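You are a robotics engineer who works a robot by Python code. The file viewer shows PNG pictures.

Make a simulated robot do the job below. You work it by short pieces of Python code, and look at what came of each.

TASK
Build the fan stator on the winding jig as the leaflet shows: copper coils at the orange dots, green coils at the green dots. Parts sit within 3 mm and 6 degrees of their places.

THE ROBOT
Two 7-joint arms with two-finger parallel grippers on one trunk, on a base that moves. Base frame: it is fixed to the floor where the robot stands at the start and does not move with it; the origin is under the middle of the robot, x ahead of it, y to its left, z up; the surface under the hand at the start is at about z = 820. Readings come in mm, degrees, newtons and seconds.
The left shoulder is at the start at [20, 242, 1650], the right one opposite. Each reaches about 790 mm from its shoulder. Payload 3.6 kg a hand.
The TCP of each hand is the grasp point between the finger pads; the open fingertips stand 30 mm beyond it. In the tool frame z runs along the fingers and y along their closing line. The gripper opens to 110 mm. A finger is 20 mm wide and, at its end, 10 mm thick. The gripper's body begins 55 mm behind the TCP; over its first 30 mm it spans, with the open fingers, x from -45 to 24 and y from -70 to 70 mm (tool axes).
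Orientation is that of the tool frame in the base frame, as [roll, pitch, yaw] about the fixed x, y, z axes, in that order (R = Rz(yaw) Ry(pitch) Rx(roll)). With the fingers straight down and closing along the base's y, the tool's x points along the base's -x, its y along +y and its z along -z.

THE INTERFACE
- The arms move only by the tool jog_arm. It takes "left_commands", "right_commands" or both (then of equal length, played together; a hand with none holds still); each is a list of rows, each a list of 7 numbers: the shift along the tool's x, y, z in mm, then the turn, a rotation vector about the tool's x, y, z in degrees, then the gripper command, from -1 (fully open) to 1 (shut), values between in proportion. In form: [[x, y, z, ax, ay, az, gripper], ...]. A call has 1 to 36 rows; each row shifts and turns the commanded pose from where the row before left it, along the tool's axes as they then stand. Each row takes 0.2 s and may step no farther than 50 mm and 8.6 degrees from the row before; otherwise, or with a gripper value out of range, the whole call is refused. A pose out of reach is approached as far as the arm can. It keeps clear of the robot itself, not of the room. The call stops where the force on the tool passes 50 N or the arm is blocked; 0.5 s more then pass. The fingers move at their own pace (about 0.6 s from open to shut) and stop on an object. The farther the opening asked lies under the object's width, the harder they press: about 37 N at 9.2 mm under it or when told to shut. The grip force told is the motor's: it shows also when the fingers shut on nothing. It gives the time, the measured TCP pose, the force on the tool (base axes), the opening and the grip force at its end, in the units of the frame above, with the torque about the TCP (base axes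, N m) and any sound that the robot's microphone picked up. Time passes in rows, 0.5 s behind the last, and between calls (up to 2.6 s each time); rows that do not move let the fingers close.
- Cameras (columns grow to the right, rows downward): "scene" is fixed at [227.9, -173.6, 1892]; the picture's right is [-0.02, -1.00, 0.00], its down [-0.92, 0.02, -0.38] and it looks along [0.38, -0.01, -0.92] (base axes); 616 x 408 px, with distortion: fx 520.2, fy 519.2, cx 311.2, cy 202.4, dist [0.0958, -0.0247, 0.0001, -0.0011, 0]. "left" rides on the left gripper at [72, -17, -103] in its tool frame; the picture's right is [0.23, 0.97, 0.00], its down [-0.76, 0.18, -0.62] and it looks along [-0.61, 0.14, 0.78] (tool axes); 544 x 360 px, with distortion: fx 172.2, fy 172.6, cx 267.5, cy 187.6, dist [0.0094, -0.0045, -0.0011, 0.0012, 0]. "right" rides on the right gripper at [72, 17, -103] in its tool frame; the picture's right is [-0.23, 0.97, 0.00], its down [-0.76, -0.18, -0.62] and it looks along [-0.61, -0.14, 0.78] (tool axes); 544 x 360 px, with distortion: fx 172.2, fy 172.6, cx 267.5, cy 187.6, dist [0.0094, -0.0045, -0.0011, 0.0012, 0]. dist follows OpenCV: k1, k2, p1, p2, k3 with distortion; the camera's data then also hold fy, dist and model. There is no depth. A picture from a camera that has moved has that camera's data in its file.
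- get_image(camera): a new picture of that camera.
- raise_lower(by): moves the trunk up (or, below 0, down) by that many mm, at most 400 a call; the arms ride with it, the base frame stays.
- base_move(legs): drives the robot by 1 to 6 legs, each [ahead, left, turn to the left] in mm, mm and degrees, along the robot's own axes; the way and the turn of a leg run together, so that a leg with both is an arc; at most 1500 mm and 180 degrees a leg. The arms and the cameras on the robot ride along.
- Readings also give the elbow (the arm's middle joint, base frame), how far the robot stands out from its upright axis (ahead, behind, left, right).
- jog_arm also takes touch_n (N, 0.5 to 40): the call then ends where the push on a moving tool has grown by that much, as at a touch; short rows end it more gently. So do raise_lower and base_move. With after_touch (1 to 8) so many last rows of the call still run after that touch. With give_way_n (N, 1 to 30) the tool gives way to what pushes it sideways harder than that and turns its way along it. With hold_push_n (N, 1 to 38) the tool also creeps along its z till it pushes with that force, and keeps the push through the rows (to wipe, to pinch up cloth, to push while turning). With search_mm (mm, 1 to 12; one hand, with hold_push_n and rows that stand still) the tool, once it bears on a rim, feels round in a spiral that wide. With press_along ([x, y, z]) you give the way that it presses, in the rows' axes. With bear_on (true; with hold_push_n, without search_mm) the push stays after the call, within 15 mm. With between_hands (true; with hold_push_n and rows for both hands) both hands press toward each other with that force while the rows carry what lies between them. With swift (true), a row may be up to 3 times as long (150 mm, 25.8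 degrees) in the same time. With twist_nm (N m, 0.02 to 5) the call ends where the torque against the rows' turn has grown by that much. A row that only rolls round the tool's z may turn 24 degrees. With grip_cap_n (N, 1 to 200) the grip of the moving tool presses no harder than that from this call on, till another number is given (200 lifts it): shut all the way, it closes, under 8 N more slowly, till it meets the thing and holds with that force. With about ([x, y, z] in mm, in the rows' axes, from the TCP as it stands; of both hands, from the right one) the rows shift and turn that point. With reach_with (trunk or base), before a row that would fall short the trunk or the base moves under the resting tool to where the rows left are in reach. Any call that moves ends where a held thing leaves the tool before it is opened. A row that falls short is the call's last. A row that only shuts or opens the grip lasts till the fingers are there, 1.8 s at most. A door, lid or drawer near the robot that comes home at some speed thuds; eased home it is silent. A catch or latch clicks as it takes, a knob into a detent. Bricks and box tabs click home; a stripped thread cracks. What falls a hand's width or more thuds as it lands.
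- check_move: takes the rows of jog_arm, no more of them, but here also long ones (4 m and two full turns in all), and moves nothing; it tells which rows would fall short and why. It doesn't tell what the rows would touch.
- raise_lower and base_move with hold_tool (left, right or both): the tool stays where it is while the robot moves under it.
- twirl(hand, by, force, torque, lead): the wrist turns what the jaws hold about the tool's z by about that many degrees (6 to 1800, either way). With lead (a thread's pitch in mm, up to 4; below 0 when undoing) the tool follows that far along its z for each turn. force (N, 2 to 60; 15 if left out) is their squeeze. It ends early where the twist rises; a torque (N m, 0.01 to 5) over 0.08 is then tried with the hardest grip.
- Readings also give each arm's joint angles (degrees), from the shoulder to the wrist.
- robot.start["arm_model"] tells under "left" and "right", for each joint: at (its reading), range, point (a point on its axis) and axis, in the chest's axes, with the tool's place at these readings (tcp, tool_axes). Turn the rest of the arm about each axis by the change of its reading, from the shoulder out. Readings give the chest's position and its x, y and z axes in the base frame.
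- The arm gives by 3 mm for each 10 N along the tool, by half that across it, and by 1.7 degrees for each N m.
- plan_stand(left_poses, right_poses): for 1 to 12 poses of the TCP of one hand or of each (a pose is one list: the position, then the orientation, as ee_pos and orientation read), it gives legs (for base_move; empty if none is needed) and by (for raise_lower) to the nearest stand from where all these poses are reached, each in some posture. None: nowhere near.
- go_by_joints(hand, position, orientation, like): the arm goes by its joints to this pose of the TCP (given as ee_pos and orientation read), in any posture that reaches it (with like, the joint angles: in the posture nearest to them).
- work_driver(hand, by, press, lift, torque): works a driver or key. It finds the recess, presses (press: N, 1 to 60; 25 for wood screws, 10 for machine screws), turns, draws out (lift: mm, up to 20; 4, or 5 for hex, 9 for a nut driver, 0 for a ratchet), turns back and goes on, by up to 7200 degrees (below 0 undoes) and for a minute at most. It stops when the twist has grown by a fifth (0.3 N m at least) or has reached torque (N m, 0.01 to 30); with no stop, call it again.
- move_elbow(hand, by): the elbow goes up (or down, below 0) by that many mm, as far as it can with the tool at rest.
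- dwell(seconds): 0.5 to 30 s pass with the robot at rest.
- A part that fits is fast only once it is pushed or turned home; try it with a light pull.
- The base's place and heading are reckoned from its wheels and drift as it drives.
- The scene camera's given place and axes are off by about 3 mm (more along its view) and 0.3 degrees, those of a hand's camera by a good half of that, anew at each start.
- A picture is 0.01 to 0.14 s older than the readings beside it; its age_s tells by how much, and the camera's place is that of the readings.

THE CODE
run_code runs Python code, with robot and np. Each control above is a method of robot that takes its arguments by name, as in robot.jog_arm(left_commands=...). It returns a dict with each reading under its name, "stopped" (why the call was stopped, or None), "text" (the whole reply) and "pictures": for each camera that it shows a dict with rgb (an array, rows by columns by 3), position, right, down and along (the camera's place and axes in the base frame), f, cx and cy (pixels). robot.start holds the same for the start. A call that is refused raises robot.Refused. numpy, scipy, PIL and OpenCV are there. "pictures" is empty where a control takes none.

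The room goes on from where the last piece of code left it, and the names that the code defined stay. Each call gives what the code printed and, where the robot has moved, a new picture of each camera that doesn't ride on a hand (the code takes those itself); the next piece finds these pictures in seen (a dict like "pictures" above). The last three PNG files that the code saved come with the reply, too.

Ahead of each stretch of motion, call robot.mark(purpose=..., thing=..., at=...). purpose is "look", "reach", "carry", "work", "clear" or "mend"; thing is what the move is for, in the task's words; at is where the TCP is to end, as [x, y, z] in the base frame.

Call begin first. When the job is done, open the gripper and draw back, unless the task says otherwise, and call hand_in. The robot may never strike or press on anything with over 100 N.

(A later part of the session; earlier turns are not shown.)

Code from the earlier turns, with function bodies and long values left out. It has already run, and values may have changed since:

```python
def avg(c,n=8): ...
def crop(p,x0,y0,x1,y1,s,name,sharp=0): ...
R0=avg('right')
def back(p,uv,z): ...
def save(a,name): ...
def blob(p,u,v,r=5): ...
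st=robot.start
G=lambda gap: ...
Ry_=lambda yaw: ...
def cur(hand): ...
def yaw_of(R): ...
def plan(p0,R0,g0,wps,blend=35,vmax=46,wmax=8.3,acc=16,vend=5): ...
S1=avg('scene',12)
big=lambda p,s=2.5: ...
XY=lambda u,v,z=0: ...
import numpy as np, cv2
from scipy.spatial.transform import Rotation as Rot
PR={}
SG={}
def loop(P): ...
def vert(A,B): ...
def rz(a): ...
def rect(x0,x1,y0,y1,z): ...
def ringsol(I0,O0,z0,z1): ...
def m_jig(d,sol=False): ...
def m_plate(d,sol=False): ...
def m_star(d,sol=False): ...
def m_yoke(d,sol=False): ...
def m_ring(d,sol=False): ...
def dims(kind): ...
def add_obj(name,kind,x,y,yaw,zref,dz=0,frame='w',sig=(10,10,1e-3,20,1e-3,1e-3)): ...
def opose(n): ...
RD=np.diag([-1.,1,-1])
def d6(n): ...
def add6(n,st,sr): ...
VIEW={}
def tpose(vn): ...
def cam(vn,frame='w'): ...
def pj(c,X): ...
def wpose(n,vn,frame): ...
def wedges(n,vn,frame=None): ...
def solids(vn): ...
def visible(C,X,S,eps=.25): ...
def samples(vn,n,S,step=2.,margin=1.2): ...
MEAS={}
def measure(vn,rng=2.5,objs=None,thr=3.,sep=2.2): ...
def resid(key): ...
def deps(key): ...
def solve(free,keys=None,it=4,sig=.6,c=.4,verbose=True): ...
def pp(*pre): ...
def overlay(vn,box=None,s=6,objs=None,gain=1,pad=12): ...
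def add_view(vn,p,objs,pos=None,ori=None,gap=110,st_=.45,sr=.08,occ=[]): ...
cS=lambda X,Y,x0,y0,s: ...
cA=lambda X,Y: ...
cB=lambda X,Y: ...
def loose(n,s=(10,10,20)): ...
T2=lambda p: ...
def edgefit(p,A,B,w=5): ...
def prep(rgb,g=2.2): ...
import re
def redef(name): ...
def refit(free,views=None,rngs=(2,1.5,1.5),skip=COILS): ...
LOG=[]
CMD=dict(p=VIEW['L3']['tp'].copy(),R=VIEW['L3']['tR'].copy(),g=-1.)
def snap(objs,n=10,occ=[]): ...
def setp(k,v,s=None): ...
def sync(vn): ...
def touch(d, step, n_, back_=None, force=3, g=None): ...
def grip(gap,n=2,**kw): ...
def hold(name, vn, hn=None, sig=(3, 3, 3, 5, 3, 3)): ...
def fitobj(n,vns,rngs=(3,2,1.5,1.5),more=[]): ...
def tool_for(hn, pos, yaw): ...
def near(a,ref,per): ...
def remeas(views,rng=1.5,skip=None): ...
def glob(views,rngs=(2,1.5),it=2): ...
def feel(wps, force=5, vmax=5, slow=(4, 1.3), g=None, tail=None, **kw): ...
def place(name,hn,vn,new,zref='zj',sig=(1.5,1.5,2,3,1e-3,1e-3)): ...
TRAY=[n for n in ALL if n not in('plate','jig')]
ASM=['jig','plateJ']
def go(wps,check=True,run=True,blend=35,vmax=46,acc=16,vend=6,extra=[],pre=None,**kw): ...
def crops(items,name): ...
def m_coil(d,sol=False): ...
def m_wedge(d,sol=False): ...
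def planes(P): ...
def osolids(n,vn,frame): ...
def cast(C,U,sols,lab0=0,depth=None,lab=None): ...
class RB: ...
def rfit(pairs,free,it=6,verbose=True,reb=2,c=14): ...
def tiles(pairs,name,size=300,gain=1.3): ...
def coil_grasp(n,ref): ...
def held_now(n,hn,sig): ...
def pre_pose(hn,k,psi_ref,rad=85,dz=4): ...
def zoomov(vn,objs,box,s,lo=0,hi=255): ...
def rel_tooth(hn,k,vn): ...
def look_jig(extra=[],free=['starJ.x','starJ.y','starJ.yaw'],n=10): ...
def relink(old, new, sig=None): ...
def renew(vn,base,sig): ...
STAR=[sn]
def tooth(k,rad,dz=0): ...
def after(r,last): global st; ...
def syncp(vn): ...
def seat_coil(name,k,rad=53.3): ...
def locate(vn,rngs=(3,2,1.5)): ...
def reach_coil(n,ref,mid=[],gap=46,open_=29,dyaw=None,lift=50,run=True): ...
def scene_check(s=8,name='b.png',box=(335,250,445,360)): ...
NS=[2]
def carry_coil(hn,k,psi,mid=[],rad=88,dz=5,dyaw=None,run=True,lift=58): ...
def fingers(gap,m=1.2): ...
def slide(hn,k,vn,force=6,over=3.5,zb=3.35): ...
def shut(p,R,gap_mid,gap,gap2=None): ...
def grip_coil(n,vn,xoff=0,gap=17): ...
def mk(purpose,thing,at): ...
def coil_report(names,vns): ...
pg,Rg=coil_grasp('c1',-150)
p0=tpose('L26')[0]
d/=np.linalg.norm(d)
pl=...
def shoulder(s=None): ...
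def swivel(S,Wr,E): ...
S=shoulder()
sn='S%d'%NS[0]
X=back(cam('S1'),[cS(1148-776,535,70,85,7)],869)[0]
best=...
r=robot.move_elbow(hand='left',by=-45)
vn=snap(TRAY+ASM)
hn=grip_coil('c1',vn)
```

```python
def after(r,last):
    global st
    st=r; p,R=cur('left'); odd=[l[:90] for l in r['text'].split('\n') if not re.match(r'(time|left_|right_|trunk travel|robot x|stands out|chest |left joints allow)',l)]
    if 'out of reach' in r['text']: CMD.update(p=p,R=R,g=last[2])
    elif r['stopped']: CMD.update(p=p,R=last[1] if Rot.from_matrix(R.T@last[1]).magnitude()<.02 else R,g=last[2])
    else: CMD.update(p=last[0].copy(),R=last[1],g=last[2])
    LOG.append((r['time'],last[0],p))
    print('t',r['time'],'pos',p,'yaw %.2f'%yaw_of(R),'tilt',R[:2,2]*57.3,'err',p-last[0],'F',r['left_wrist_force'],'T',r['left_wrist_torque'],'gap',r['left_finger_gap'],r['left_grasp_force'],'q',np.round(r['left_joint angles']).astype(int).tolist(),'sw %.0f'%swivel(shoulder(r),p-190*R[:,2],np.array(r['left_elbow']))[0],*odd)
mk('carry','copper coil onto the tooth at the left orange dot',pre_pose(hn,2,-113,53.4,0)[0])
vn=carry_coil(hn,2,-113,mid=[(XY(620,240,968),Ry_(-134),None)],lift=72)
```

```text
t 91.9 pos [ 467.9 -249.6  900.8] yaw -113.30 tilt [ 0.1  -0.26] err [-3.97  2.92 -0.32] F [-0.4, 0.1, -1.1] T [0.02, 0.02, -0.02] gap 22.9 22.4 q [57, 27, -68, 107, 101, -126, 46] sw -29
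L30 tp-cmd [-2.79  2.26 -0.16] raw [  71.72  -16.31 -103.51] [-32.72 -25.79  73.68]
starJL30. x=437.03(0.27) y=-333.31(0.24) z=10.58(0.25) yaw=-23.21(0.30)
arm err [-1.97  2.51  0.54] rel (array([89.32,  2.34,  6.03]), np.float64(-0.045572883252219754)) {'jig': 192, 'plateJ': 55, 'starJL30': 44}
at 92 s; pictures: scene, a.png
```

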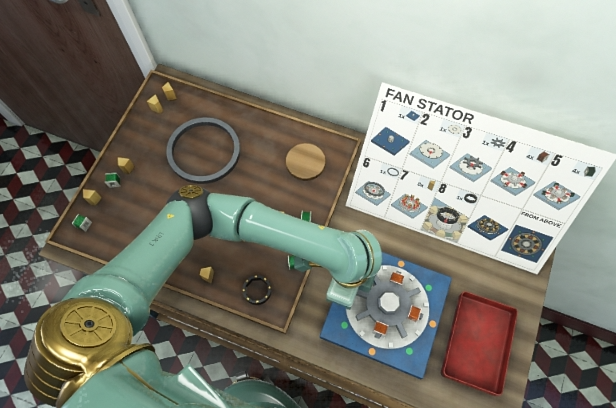

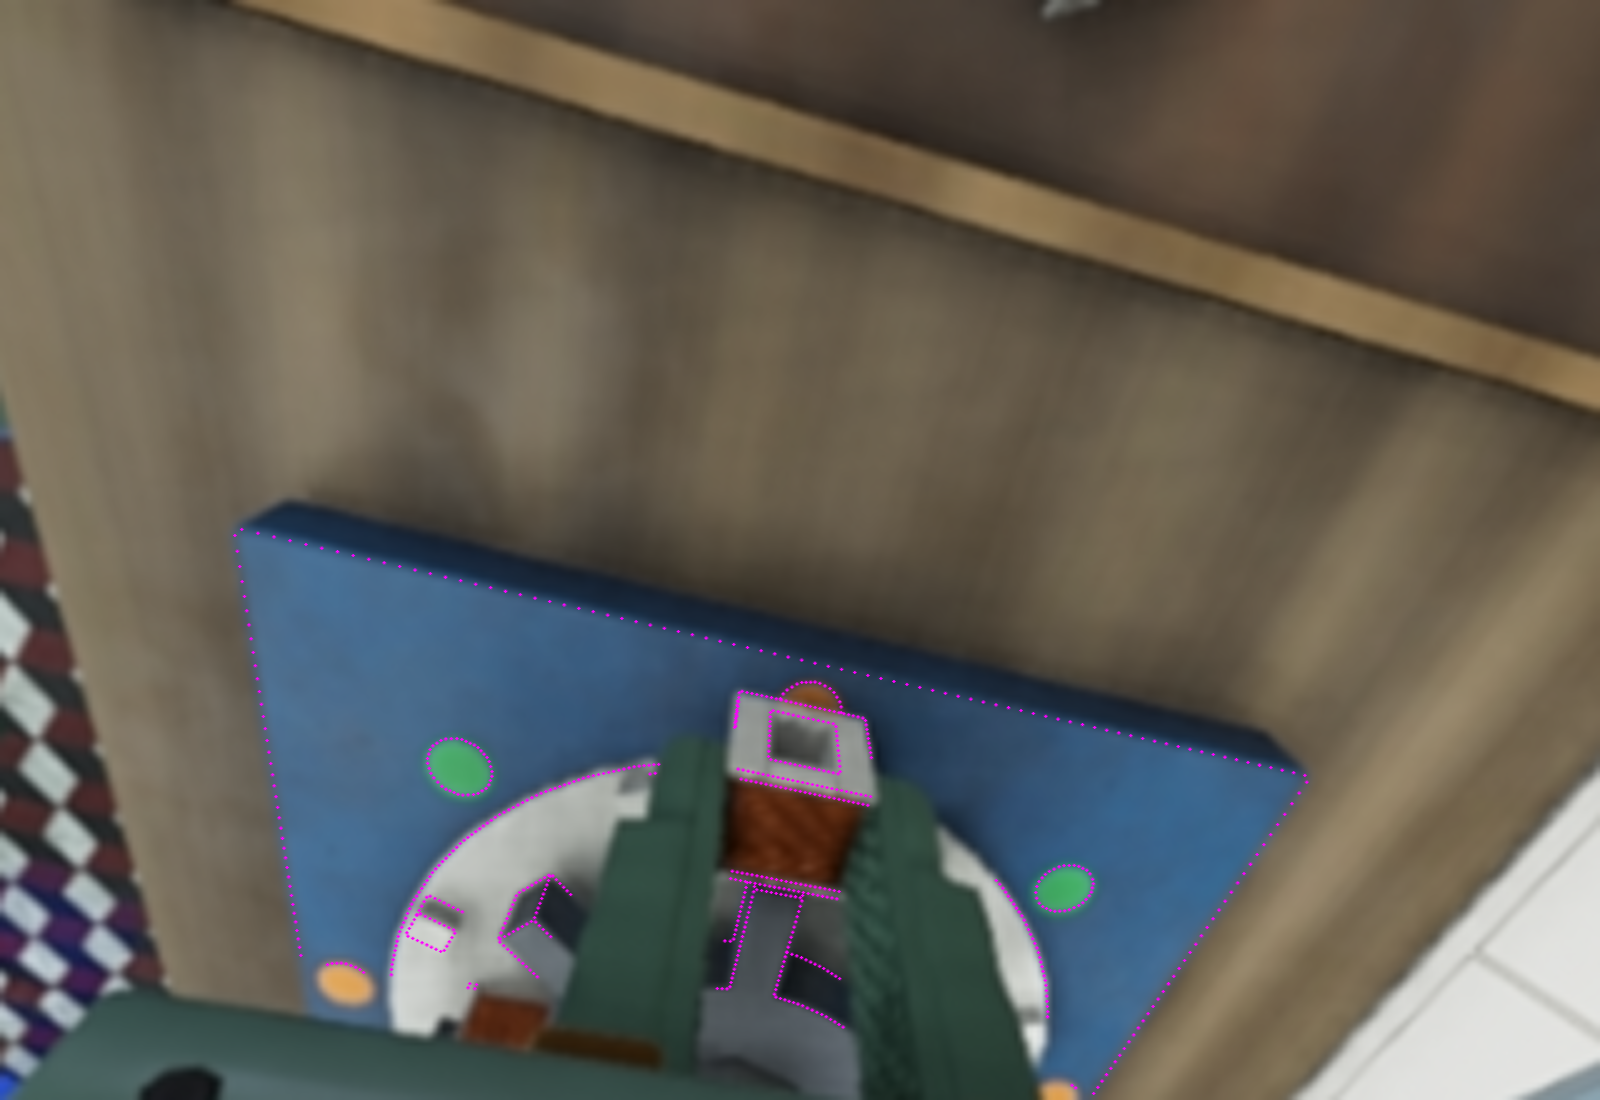

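```python
vn=slide(hn,2,'L30',over=3)
```

```text
t 95.1 pos [ 455.8 -286.1  895.6] yaw -113.20 tilt [0.29 0.42] err [-1.    1.08  0.19] F [0.7, 1.4, -1.3] T [0.08, -0.02, 0.02] gap 22.9 22.0 q [59, 20, -69, 98, 100, -125, 45] sw -30
L31 tp-cmd [-0.13  0.26  0.38] raw [  71.19  -16.56 -103.61] [-32.61 -25.89  73.75]
starJL31. x=437.22(0.14) y=-333.27(0.14) z=10.81(0.21) yaw=-23.14(0.13)
rel (array([51.79,  0.17,  0.14]), np.float64(-0.06402912033988173))
at 95 s; pictures: scene, a.png
```

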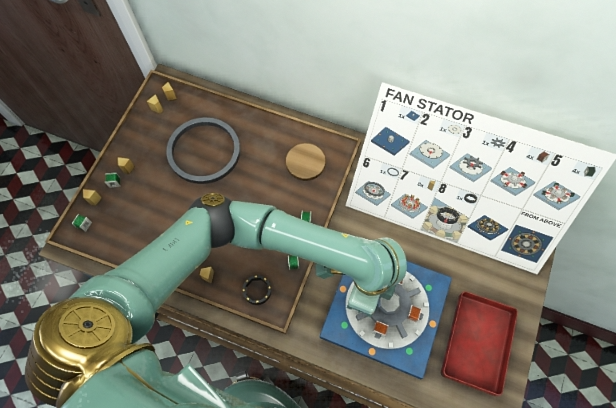

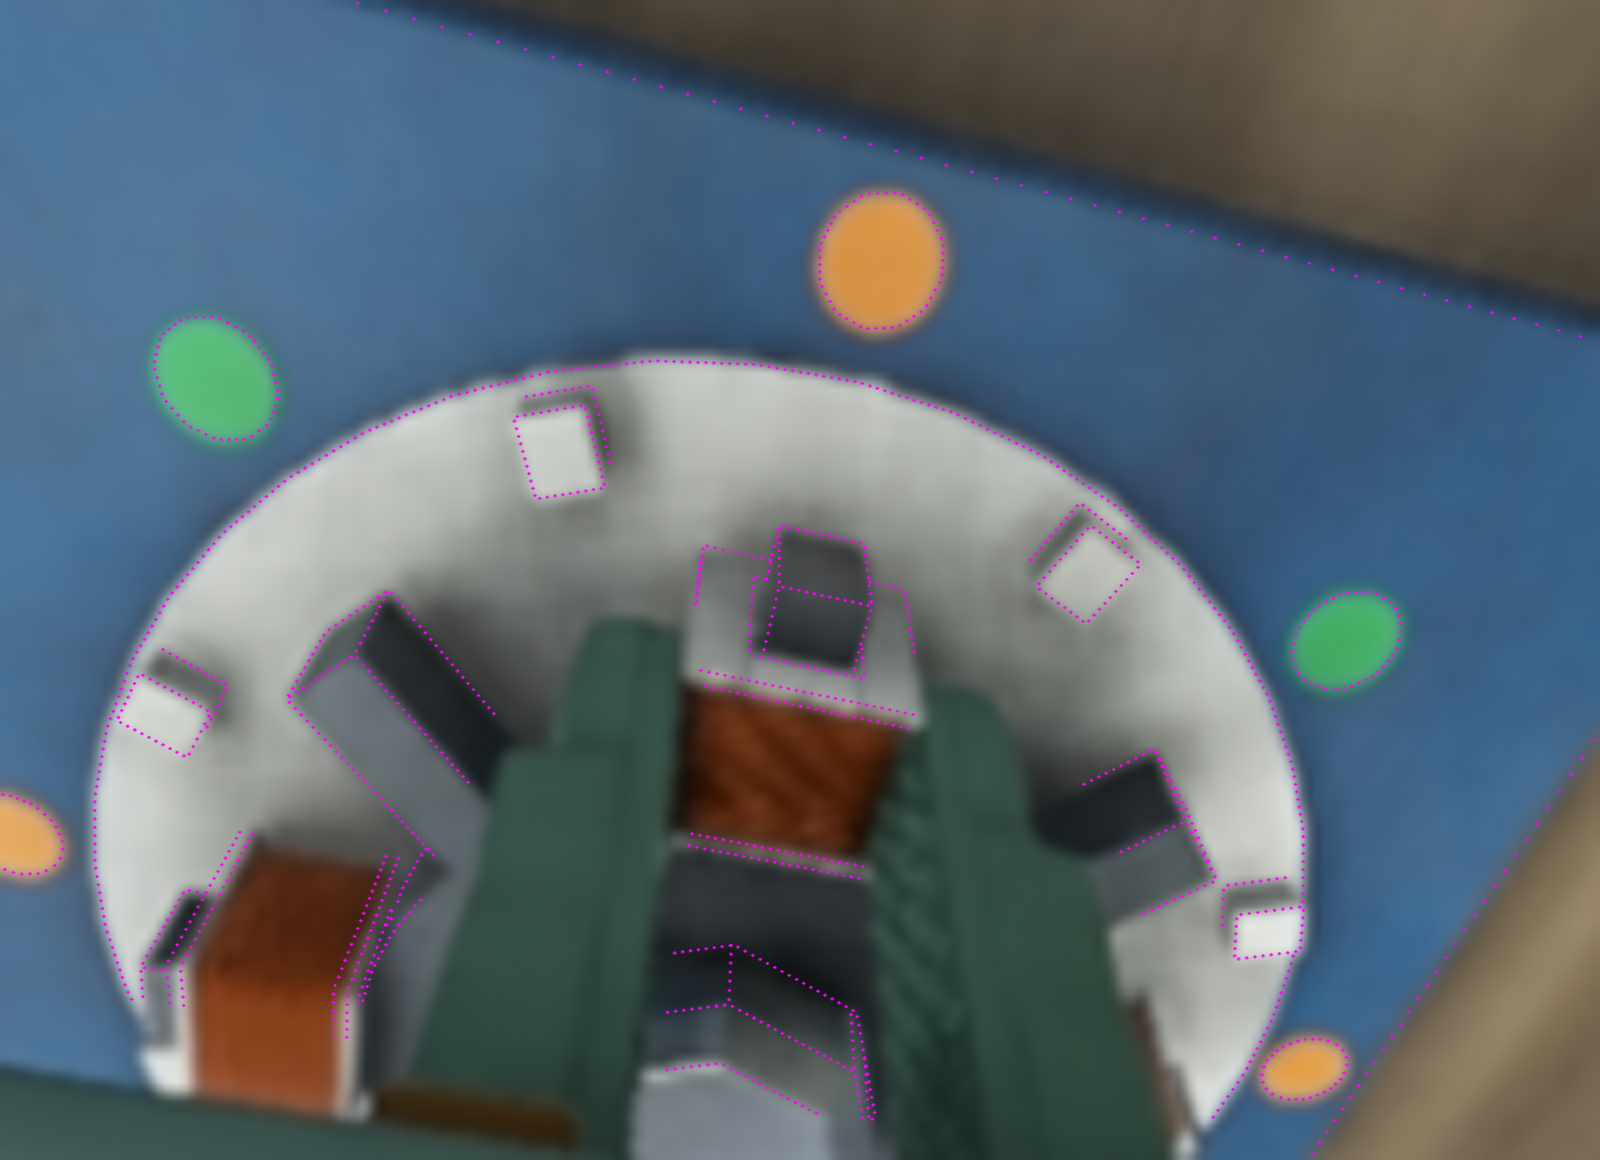

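```python
def reseat():
    for n in ASM:
        if n[0]=='K':
            X,th=tooth(int(n[1:]),52.1); setp(n+'.x',X[0]);setp(n+'.y',X[1]);setp(n+'.yaw',th);setp(n+'.z',3.3)
seat_coil('K2',2,52); reseat(); syncp('L31')
def reach_coil(n,ref,mid=[],gap=46,open_=29,dyaw=None,lift=50,run=True,xoff=0,top=68):
    pg,Rg=coil_grasp(n,ref); pg=pg+Rg@RD@[xoff,0,0]; p0=CMD['p'].copy(); d=(p0-pg)[:2]; d=d/np.linalg.norm(d)
    W=[(p0+[0,0,lift],None,G(open_))]+mid+[(pg+[*(6*d),top],Rg,G(gap),dyaw),(pg+[0,0,35],Rg,G(gap)),(pg,Rg,None)]
    r=go(W,blend=[25]+[80]*len(mid)+[30,12],pre=G(open_),vend=3,acc=12,run=run)
    if not r: return None
    vn=snap(TRAY+ASM); locate(vn); loose(n,(2,2,3)); rfit([(vn,n)],[n+'.'],it=4); t,R=wpose(n,vn,'t'); print('in hand',t,near(np.degrees(np.arctan2(R[1,0],R[0,0])),0,180),'arm err',tpose(vn)[0]-CMD['p'],{o:len(MEAS[(vn,o)]['t']) for o in VIEW[vn]['objs'] if (vn,o) in MEAS})
    save(overlay(vn,box=(0,0,544,250),s=3),'a.png'); return vn
mk('reach','green coil 1 (step 5), after letting go of the last copper coil',coil_grasp('g4',-90)[0])
vn=reach_coil('g4',-90,xoff=1.3,lift=42,top=55)
if vn: scene_check(7)
```

```text
t 97.8 pos [ 532.9 -149.6  873.7] yaw -86.30 tilt [-0.11  0.19] err [-1.32 -0.32 -1.18] F [0.8, -0.6, -0.7] T [-0.01, 0.0, 0.01] gap 46.4 0.1 q [49, 47, -64, 116, 95, -114, 57] sw -20
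L32 tp-cmd [-1.03 -1.05 -1.02] raw [  70.38  -18.4  -103.62] [-32.55 -25.73  73.81]
L32/g4:2.3 last step 0.05
in hand [ -2.39  -0.13 -46.1 ] -0.40122958421187743 arm err [-0.48 -0.64 -0.78] {'w5': 123, 'w6': 73, 'w7': 150, 'ring': 230, 'jig': 24}
at 98 s; pictures: scene, a.png, b.png
```

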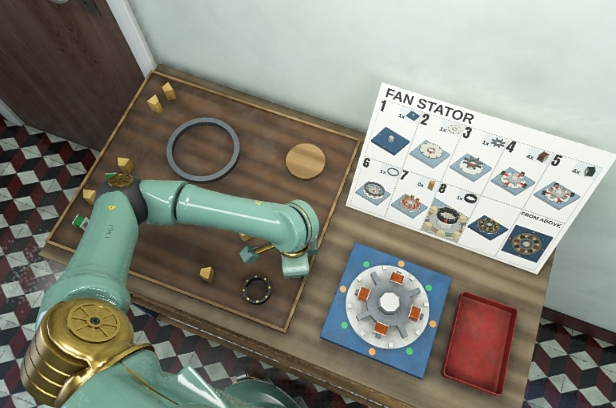

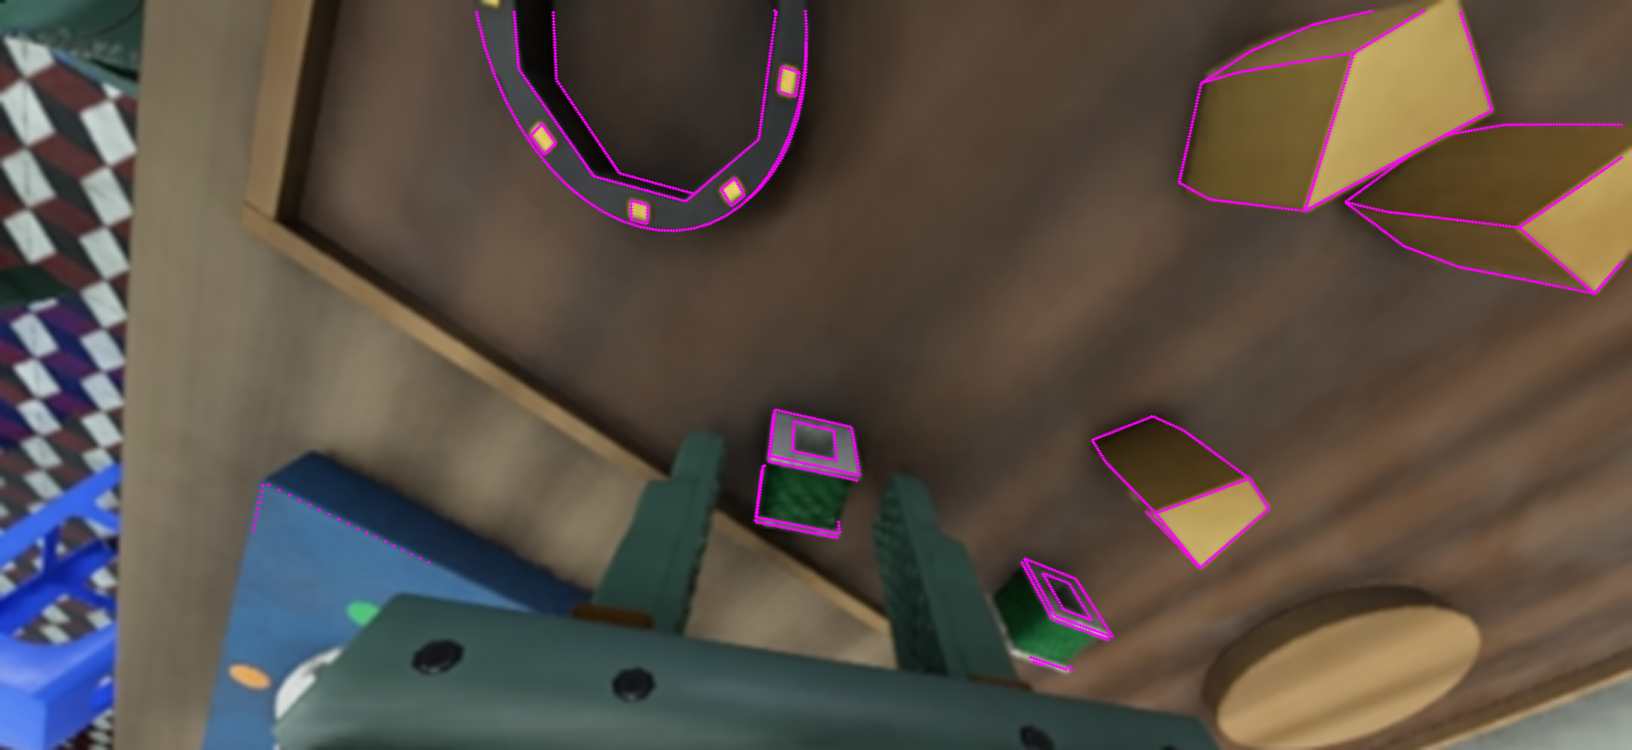

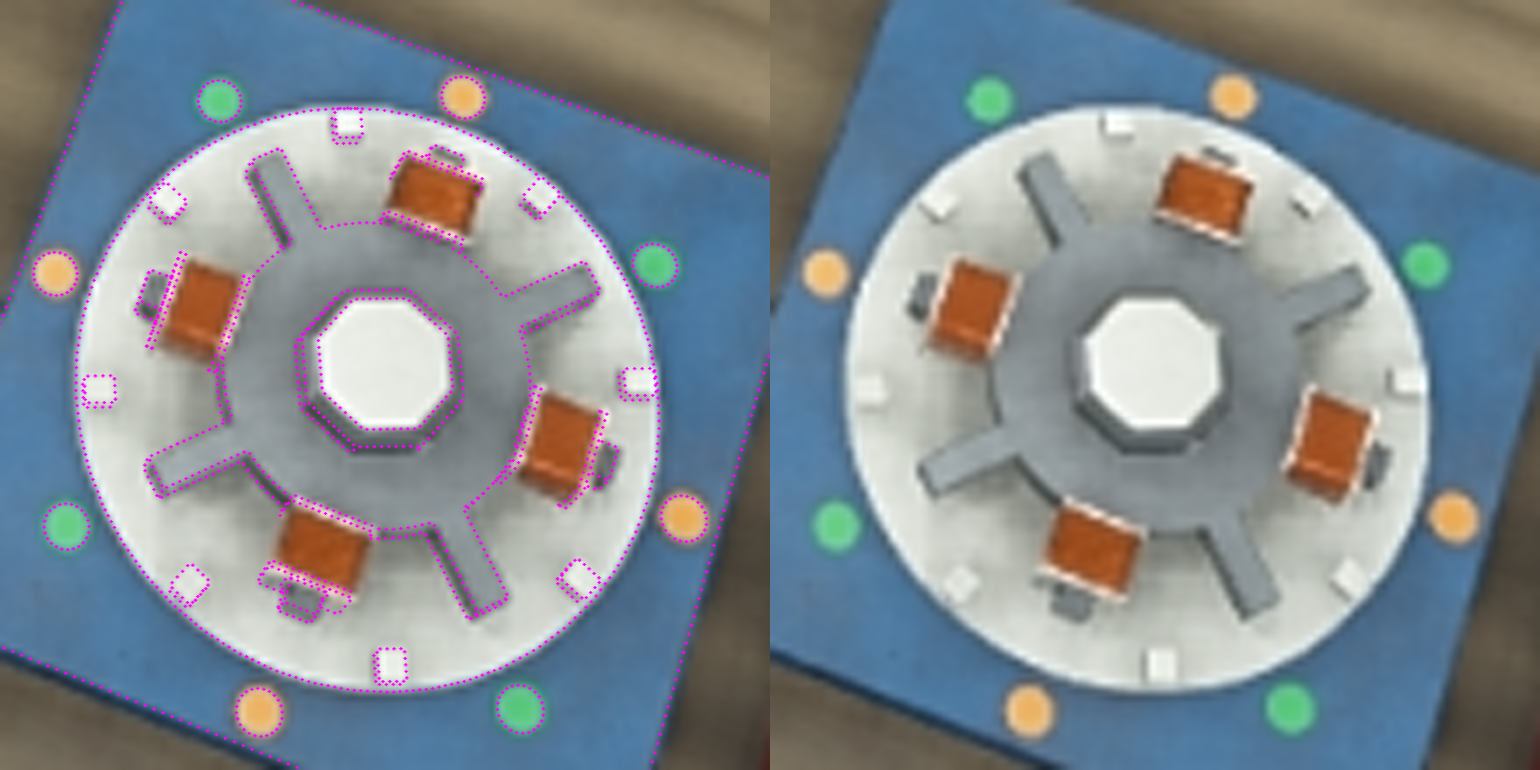

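```python
save(np.vstack([np.hstack([big(VIEW[a]['p'],1.6),big(VIEW[b]['p'],1.6)]) for a,b in(('L25','L26'),('L13','L15'))]),'a.png')
def rectify(p,corners,n=600,pad=30):
    dst=np.float32([[pad,pad],[n+pad,pad],[n+pad,n+pad],[pad,n+pad]])-.5; H=cv2.getPerspectiveTransform(np.float32(corners),dst)
    return cv2.warpPerspective(p['rgb'].astype(np.float32),H,(n+2*pad,n+2*pad),flags=cv2.INTER_CUBIC)
cs=[cS(*q,466,120,10) for q in [(497,1046),(876,1170),(708,1430),(349,1303)]]
a=rectify(S1,cs); crop(R0,108,198,160,240,20,'c.png'); save(a,'b.png')
```

```text
at 98 s; pictures: a.png, c.png, b.png
```

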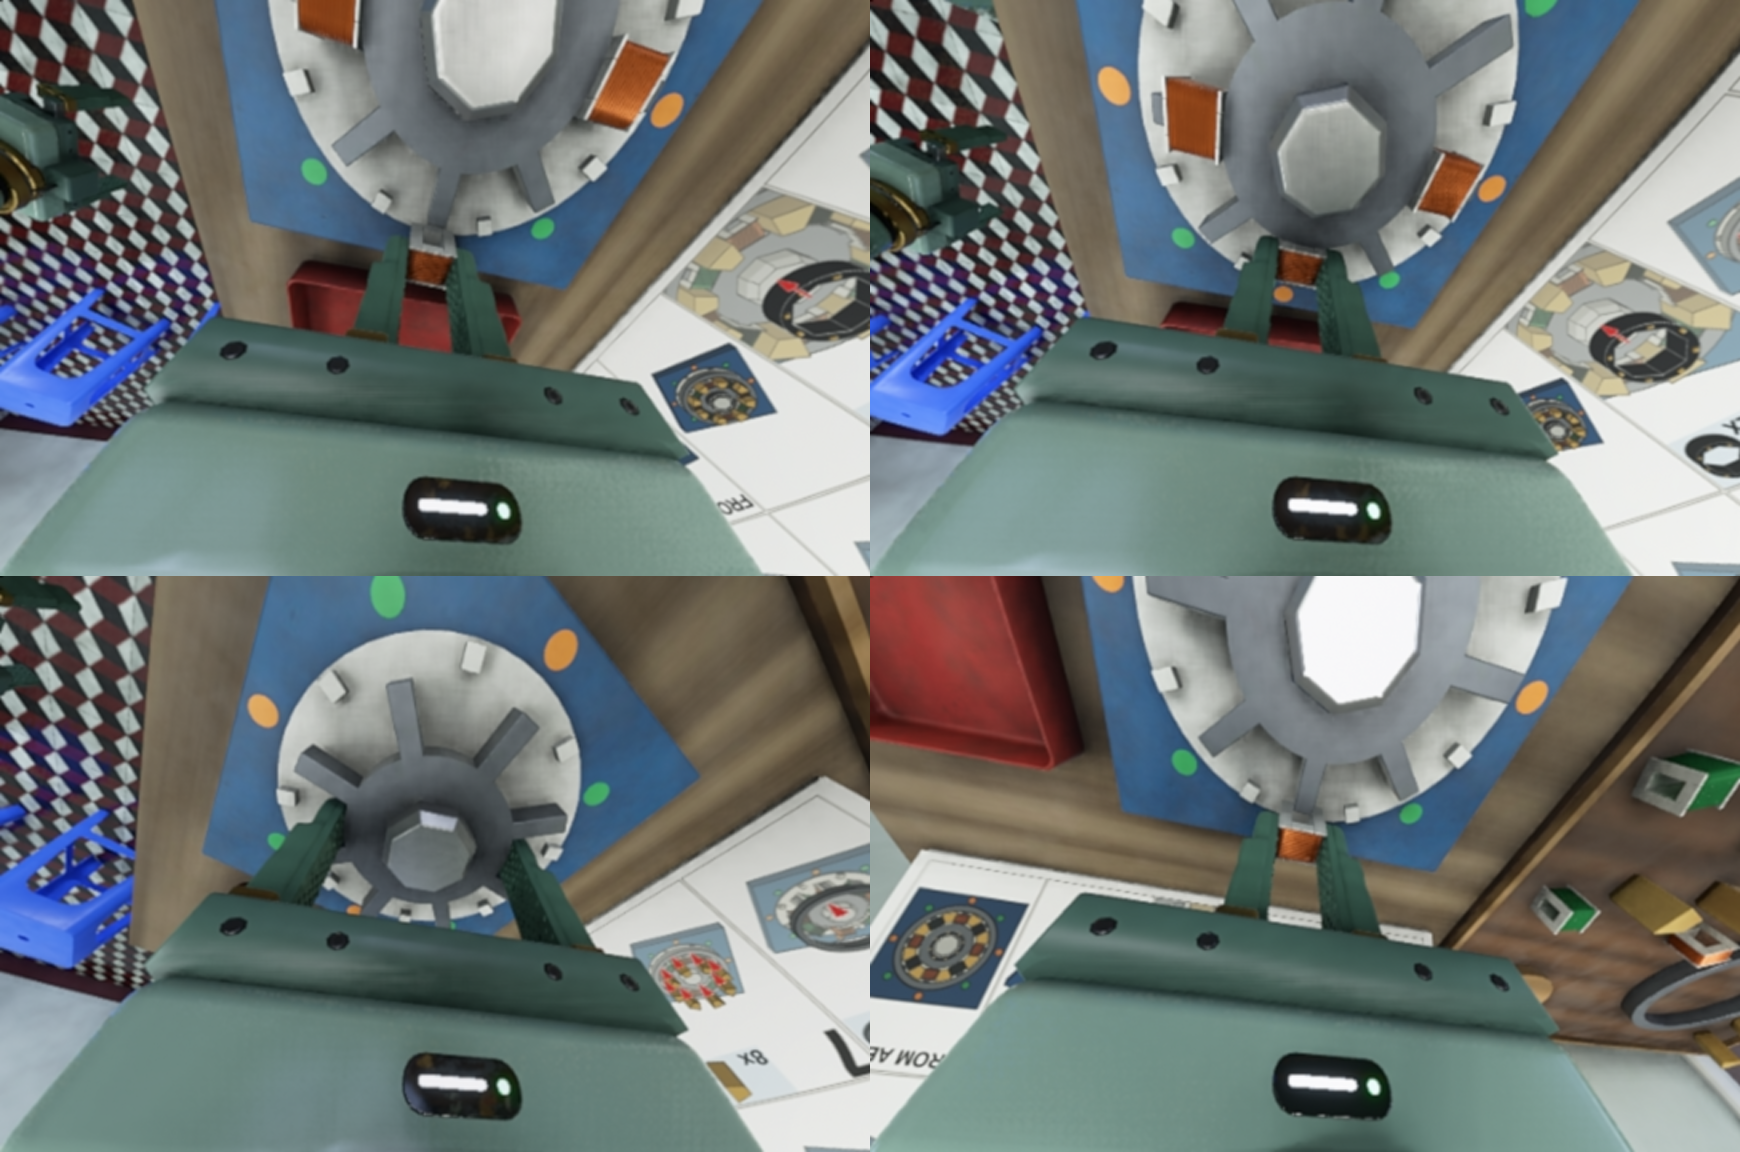

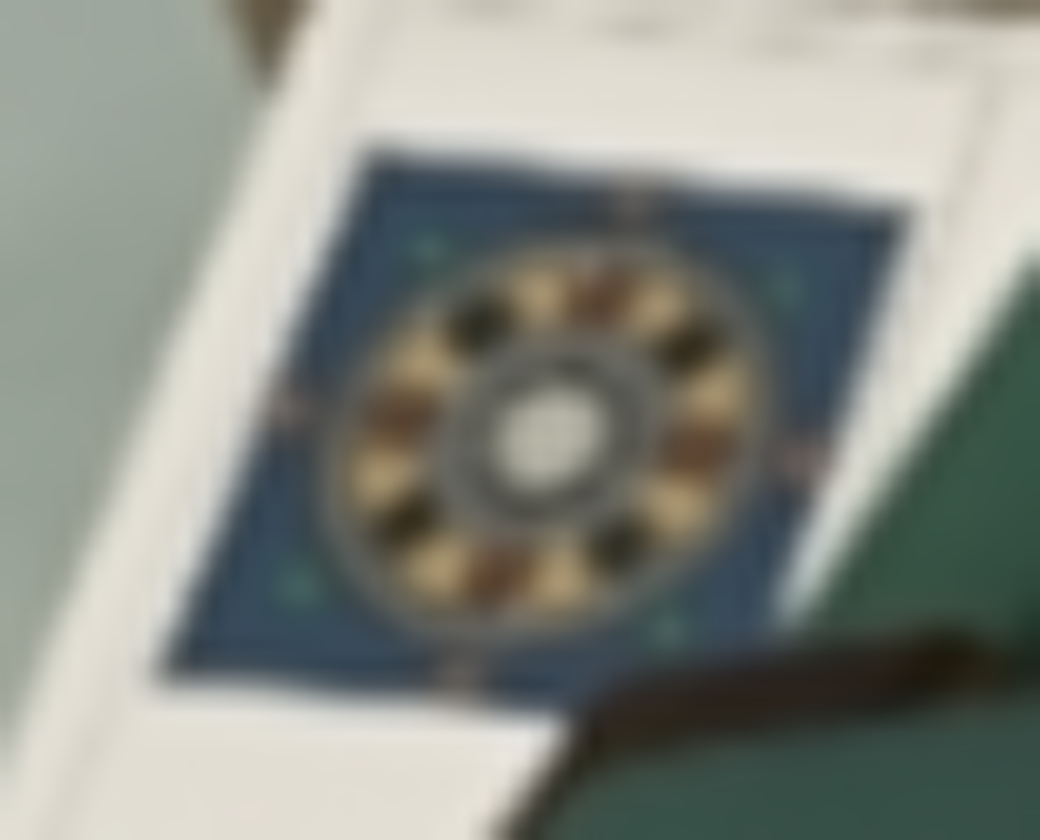

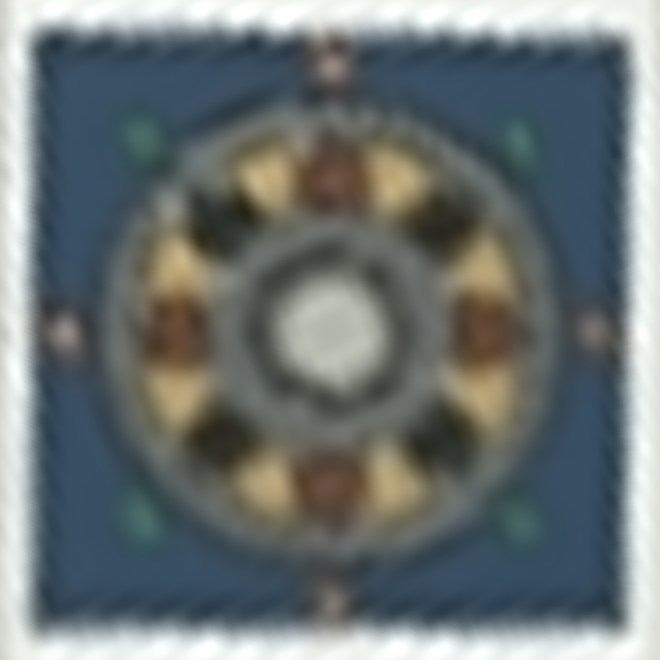

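```python
p=dict(VIEW['L16']['p']); 
f16=lambda x,y:(np.array([x-870,y-576])+.5)/1.6-.5
dd=[(973,899),(1003,911),(1005,954),(967,990),(918,996),(878,976),(888,935),(930,903)]
crop(p,0,188,105,278,14,'c.png')
```

```text
at 98 s; pictures: c.png
```

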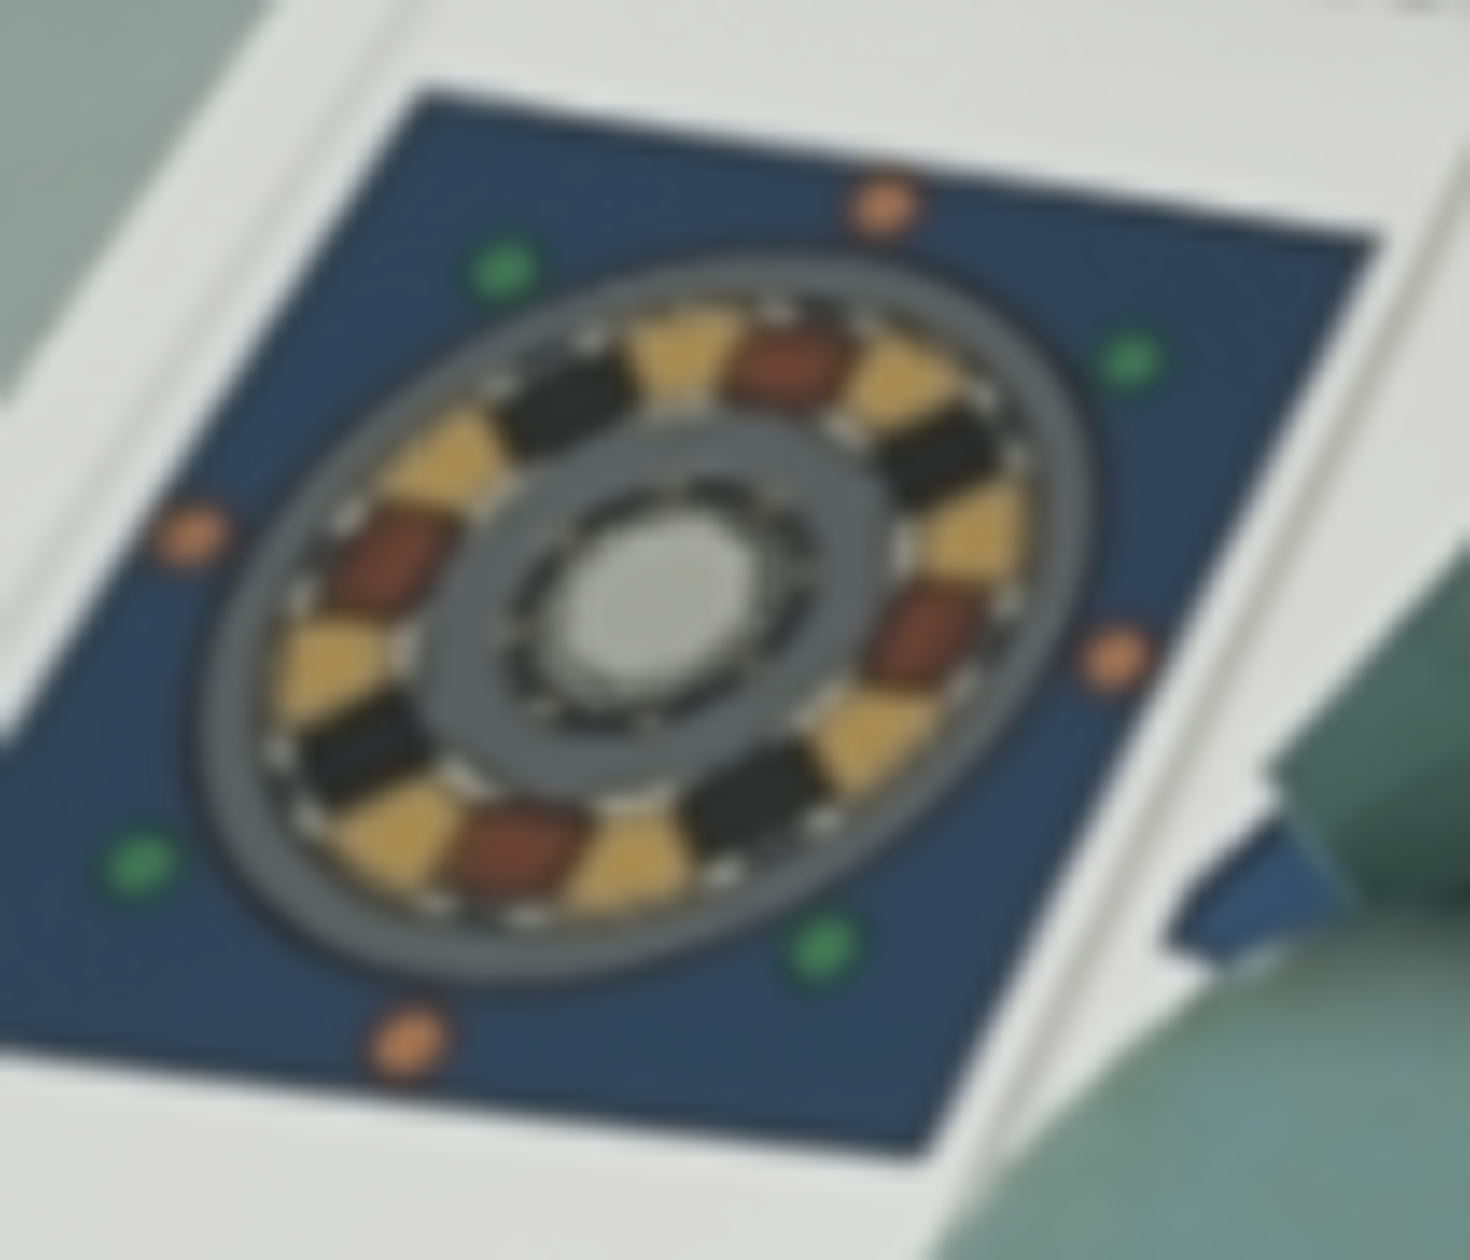

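```python
dd=[(884,205),(1130,360),(1116,659),(822,947),(408,1043),(140,866),(190,536),(503,270)]
uvs=np.array([blob(p,*cS(*q,0,188,14),r=4) for q in dd]); mm=np.array([[94.48*np.cos(k*np.pi/4),94.48*np.sin(k*np.pi/4)] for k in range(8)])
H,_=cv2.findHomography(mm,uvs); print((cv2.perspectiveTransform(mm[None],H)[0]-uvs).std())
g=np.arange(-110,110,.2); X,Y=np.meshgrid(g,g); acc=0
for k in range(4):
    for f in(1,-1):
        c,s=np.cos(k*np.pi/2),np.sin(k*np.pi/2); Q=np.stack([c*X-s*Y*f,s*X+c*Y*f],-1).reshape(1,-1,2); u=cv2.perspectiveTransform(Q,H)[0].reshape(*X.shape,2).astype(np.float32)
        acc=acc+cv2.remap(p['rgb'].astype(np.float32),u[...,0],u[...,1],cv2.INTER_CUBIC,borderMode=cv2.BORDER_REPLICATE)/8
im=np.clip(acc*1.5,0,255).astype(np.uint8).copy(); pt=lambda P:np.round((np.array(P)[:,:2]+110)*5).astype(np.int32)
for k in(0,1): cv2.polylines(im,[pt(rect(42.8,63.2,-11.9,11.9,0)@rz(45*k).T)],True,(0,255,255),1)
for r_ in(43,70.1,82,29): cv2.ellipse(im,(550,550),(int(r_*5),int(r_*5)),0,-30,100,(255,0,255),1)
cv2.polylines(im,[pt(np.array([[47.5,-6.2,0],[66.4,-12.8,0],[66.4,12.8,0],[47.5,6.2,0]])@rz(22.5).T)],True,(255,255,255),1)
save(im,'a.png')
for ang in(0,45,22.5):
    rr=np.arange(34,88,2.); print(ang,[(int(r_),*acc[int((r_*np.sin(np.radians(ang))+110)*5),int((r_*np.cos(np.radians(ang))+110)*5)].round().astype(int).tolist()) for r_ in rr])
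```

```text
0.29246227217915904
0 [(34, 92, 97, 97), (36, 92, 98, 98), (38, 92, 98, 98), (40, 91, 94, 93), (42, 84, 83, 82), (44, 76, 68, 65), (46, 76, 59, 53), (48, 85, 60, 51), (50, 97, 64, 52), (52, 104, 66, 53), (54, 105, 66, 52), (56, 102, 64, 51), (58, 96, 63, 51), (60, 87, 60, 50), (62, 77, 58, 51), (64, 70, 59, 55), (66, 67, 63, 61), (68, 64, 65, 64), (70, 68, 72, 71), (72, 80, 85, 85), (74, 90, 95, 95), (76, 91, 97, 98), (78, 84, 90, 92), (80, 71, 77, 80), (82, 59, 63, 68), (84, 59, 59, 62), (86, 77, 67, 65)]
45 [(34, 93, 98, 98), (36, 92, 98, 98), (38, 92, 98, 98), (40, 90, 96, 95), (42, 82, 87, 86), (44, 67, 71, 71), (46, 51, 55, 54), (48, 44, 48, 47), (50, 43, 46, 46), (52, 44, 47, 47), (54, 44, 47, 47), (56, 44, 47, 47), (58, 44, 47, 46), (60, 44, 47, 47), (62, 47, 50, 49), (64, 54, 58, 57), (66, 63, 66, 65), (68, 65, 68, 67), (70, 65, 69, 69), (72, 76, 81, 81), (74, 88, 94, 94), (76, 91, 97, 98), (78, 86, 93, 94), (80, 72, 80, 82), (82, 54, 66, 69), (84, 47, 64, 66), (86, 48, 74, 70)]
22.5 [(34, 91, 97, 96), (36, 91, 97, 96), (38, 90, 95, 94), (40, 91, 95, 92), (42, 103, 105, 98), (44, 125, 124, 112), (46, 139, 133, 114), (48, 141, 130, 101), (50, 147, 129, 90), (52, 160, 137, 87), (54, 167, 140, 84), (56, 169, 140, 81), (58, 169, 140, 80), (60, 168, 139, 81), (62, 164, 138, 83), (64, 153, 131, 85), (66, 135, 119, 83), (68, 112, 103, 79), (70, 94, 91, 78), (72, 88, 89, 83), (74, 90, 94, 92), (76, 91, 96, 96), (78, 84, 91, 93), (80, 70, 78, 82), (82, 55, 65, 73), (84, 49, 62, 74), (86, 49, 66, 82)]
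at 98 s; pictures: a.png
```

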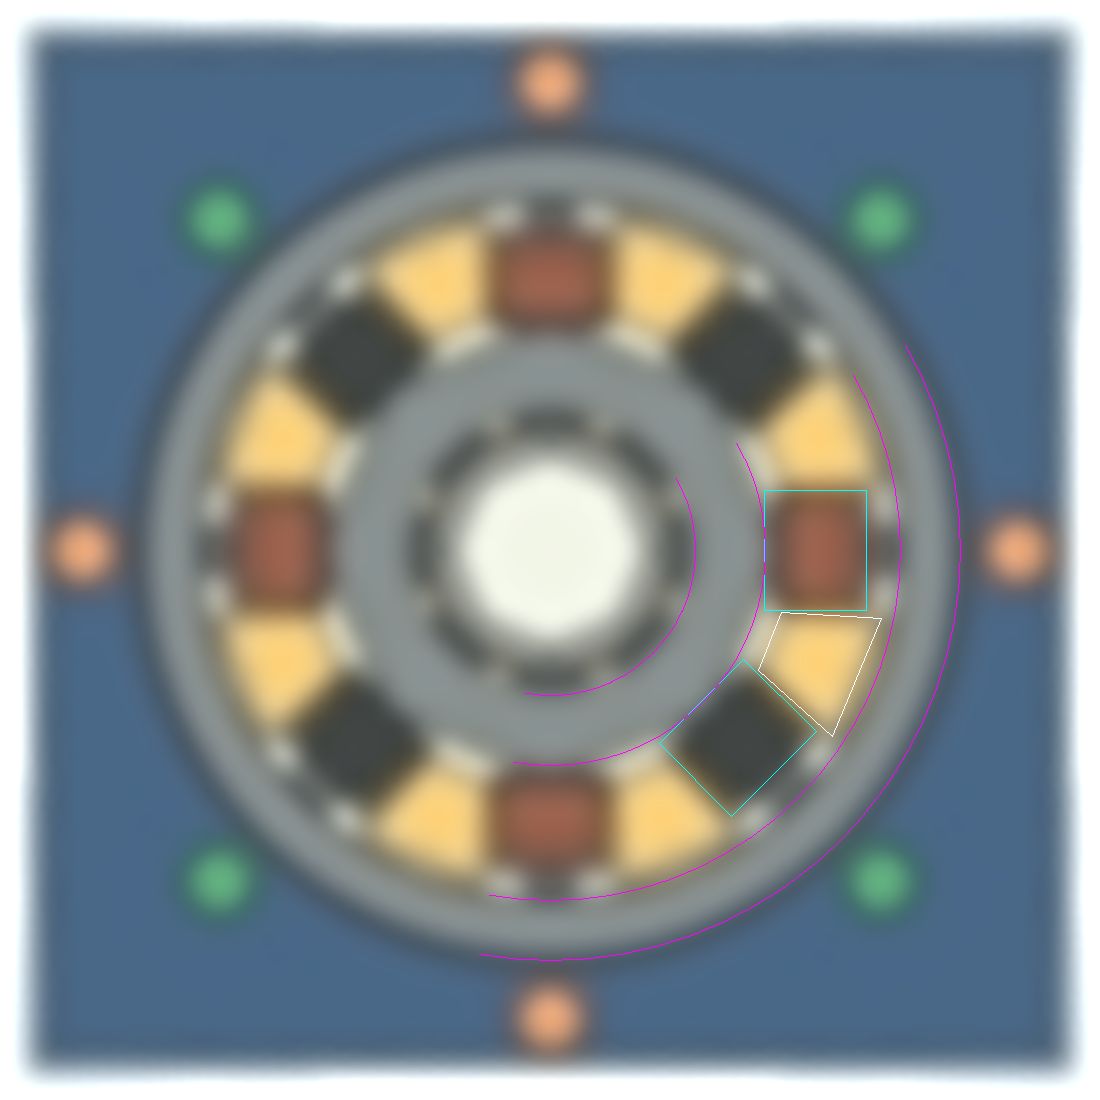

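```python
def scene_fit(n=10,names=None):
    NS[0]+=1; sn='S%d'%NS[0]; add_view(sn,avg('scene',n),ASM); s=renew(sn,'starJ',(.5,.5,1e-3,1.,1e-3,1e-3)); STAR[0]=s; PR[s+'.z']=10.9
    ks=names or [k for k in ASM if k[0]=='K']
    for k in ks: SG[k+'.z']=(PR[k+'.z'],1e-3); loose(k,(1.5,1.5,1.5))
    rfit([(sn,s)],[s+'.'],it=3,verbose=False); rfit([(sn,k) for k in ks],[k+'.' for k in ks],it=5,verbose=False)
    J,_=opose('jig'); print('star',opose(s)[0]-J,PR[s+'.yaw']-PR['jig.yaw'])
    for k in ks:
        th=PR['jig.yaw']+45*int(k[1:]); print(k,'to jig',rz(-th)@(opose(k)[0]-J),'dyaw %.1f'%near(PR[k+'.yaw']-th,0,180),'to star',rz(-tooth(int(k[1:]),0)[1])@(opose(k)[0]-opose(s)[0]))
    return sn
sn=scene_fit(); tiles([(sn,k) for k in ASM if k[0]=='K'],'a.png',370)
```

```text
star [-0.05 -0.26 10.9 ] 0.5926286394132596
K0 to jig [53.24  0.15  3.3 ] dyaw 0.4 to star [53.19 -0.14 -7.6 ]
K4 to jig [52.57  0.74  3.3 ] dyaw -0.3 to star [52.63 -0.07 -7.6 ]
K-2 to jig [52.39  0.89  3.3 ] dyaw 1.0 to star [52.13  0.29 -7.6 ]
K2 to jig [52.18  0.06  3.3 ] dyaw 0.4 to star [52.44 -0.42 -7.6 ]
at 98 s; pictures: a.png
```

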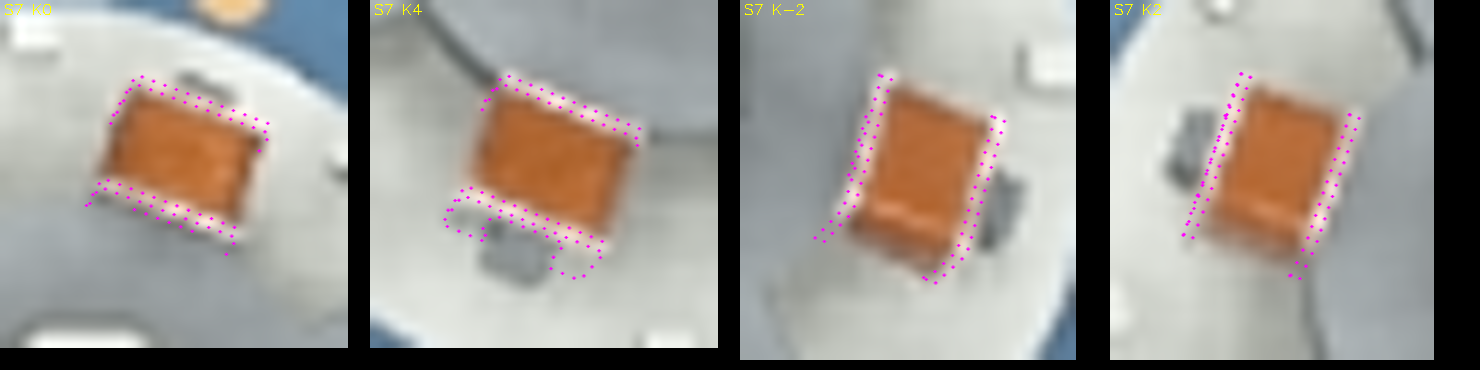

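```python
def carry_coil(hn,k,psi,mid=[],rad=88,dz=5,dyaw=None,run=True,lift=58,zt=945):
    p,R=pre_pose(hn,k,psi,rad,dz); d=(CMD['p']-p)[:2]; d/=np.linalg.norm(d)
    W=[(CMD['p']+[0,0,lift],None,None)]+mid+[([*(p[:2]+3*d),zt],R,None,dyaw),(p+[0,0,24],R,None),(p,R,None)]
    r=go(W,blend=[22]+[80]*len(mid)+[18,8],vend=3,acc=12,run=run,extra=[[0,0,0,0,0,0,CMD['g']]])
    if not r: return None
    vn=snap(ASM+[hn],n=12); locate(vn); sn=renew(vn,'starJ',(.4,.4,.3,1.,1e-3,1e-3)); STAR[0]=sn; setp(sn+'.z',10.9,.2)
    for rng in(2,1.5): remeas([vn],rng); solve(['d'+vn,sn+'.'],verbose=False)
    pp(sn+'.'); print('arm err',tpose(vn)[0]-CMD['p'],'rel',rel_tooth(hn,k,vn),{o:len(MEAS[(vn,o)]['t']) for o in VIEW[vn]['objs'] if (vn,o) in MEAS})
    save(overlay(vn,box=(110,0,430,220),s=5),'a.png'); return vn
hn=grip_coil('g4','L32',xoff=1.5)
mk('carry','green coil onto the tooth at the far right green dot',pre_pose(hn,-1,-68,53.4,0)[0])
vn=carry_coil(hn,-1,-68,lift=68,zt=948)
```

```text
t 99.2 pos [ 534.2 -149.6  875. ] yaw -86.70 tilt [-0.02  0.3 ] err [ 0.65 -0.62  0.9 ] F [-0.7, 0.3, 0.5] T [-0.01, 0.01, -0.04] gap 22.8 22.4 q [49, 47, -64, 116, 96, -114, 57] sw -20
L33 tp-cmd [ 0.3  -0.92  0.32] raw [  71.37  -19.45 -102.13] [-32.47 -25.88  73.8 ]
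prior [ -1.33  -0.   -46.56]
g4H. x=-1.41(0.16) y=0.00(0.00) z=-46.72(0.28) yaw=0.00(0.00) rx=0.00(0.00) ry=0.00(0.00)
t 101.9 pos [ 469.9 -419.3  897.5] yaw -68.20 tilt [0.04 0.45] err [-0.39 -2.64 -1.85] F [0.2, -0.7, 0.6] T [0.0, 0.0, 0.02] gap 22.8 21.6 q [70, -4, -69, 54, 92, -112, 66] sw -32
L34 tp-cmd [ 0.03 -2.48 -1.43] raw [  72.    -17.87 -104.06] [-32.59 -25.89  73.88]
starJL34. x=436.70(0.07) y=-334.17(0.06) z=10.87(0.13) yaw=-22.81(0.06)
arm err [-0.35 -2.4  -1.54] rel (array([89.42, -1.1 ,  3.5 ]), np.float64(-0.4464428957645765)) {'jig': 349, 'plateJ': 241, 'starJL34': 186}
at 102 s; pictures: scene, a.png
```

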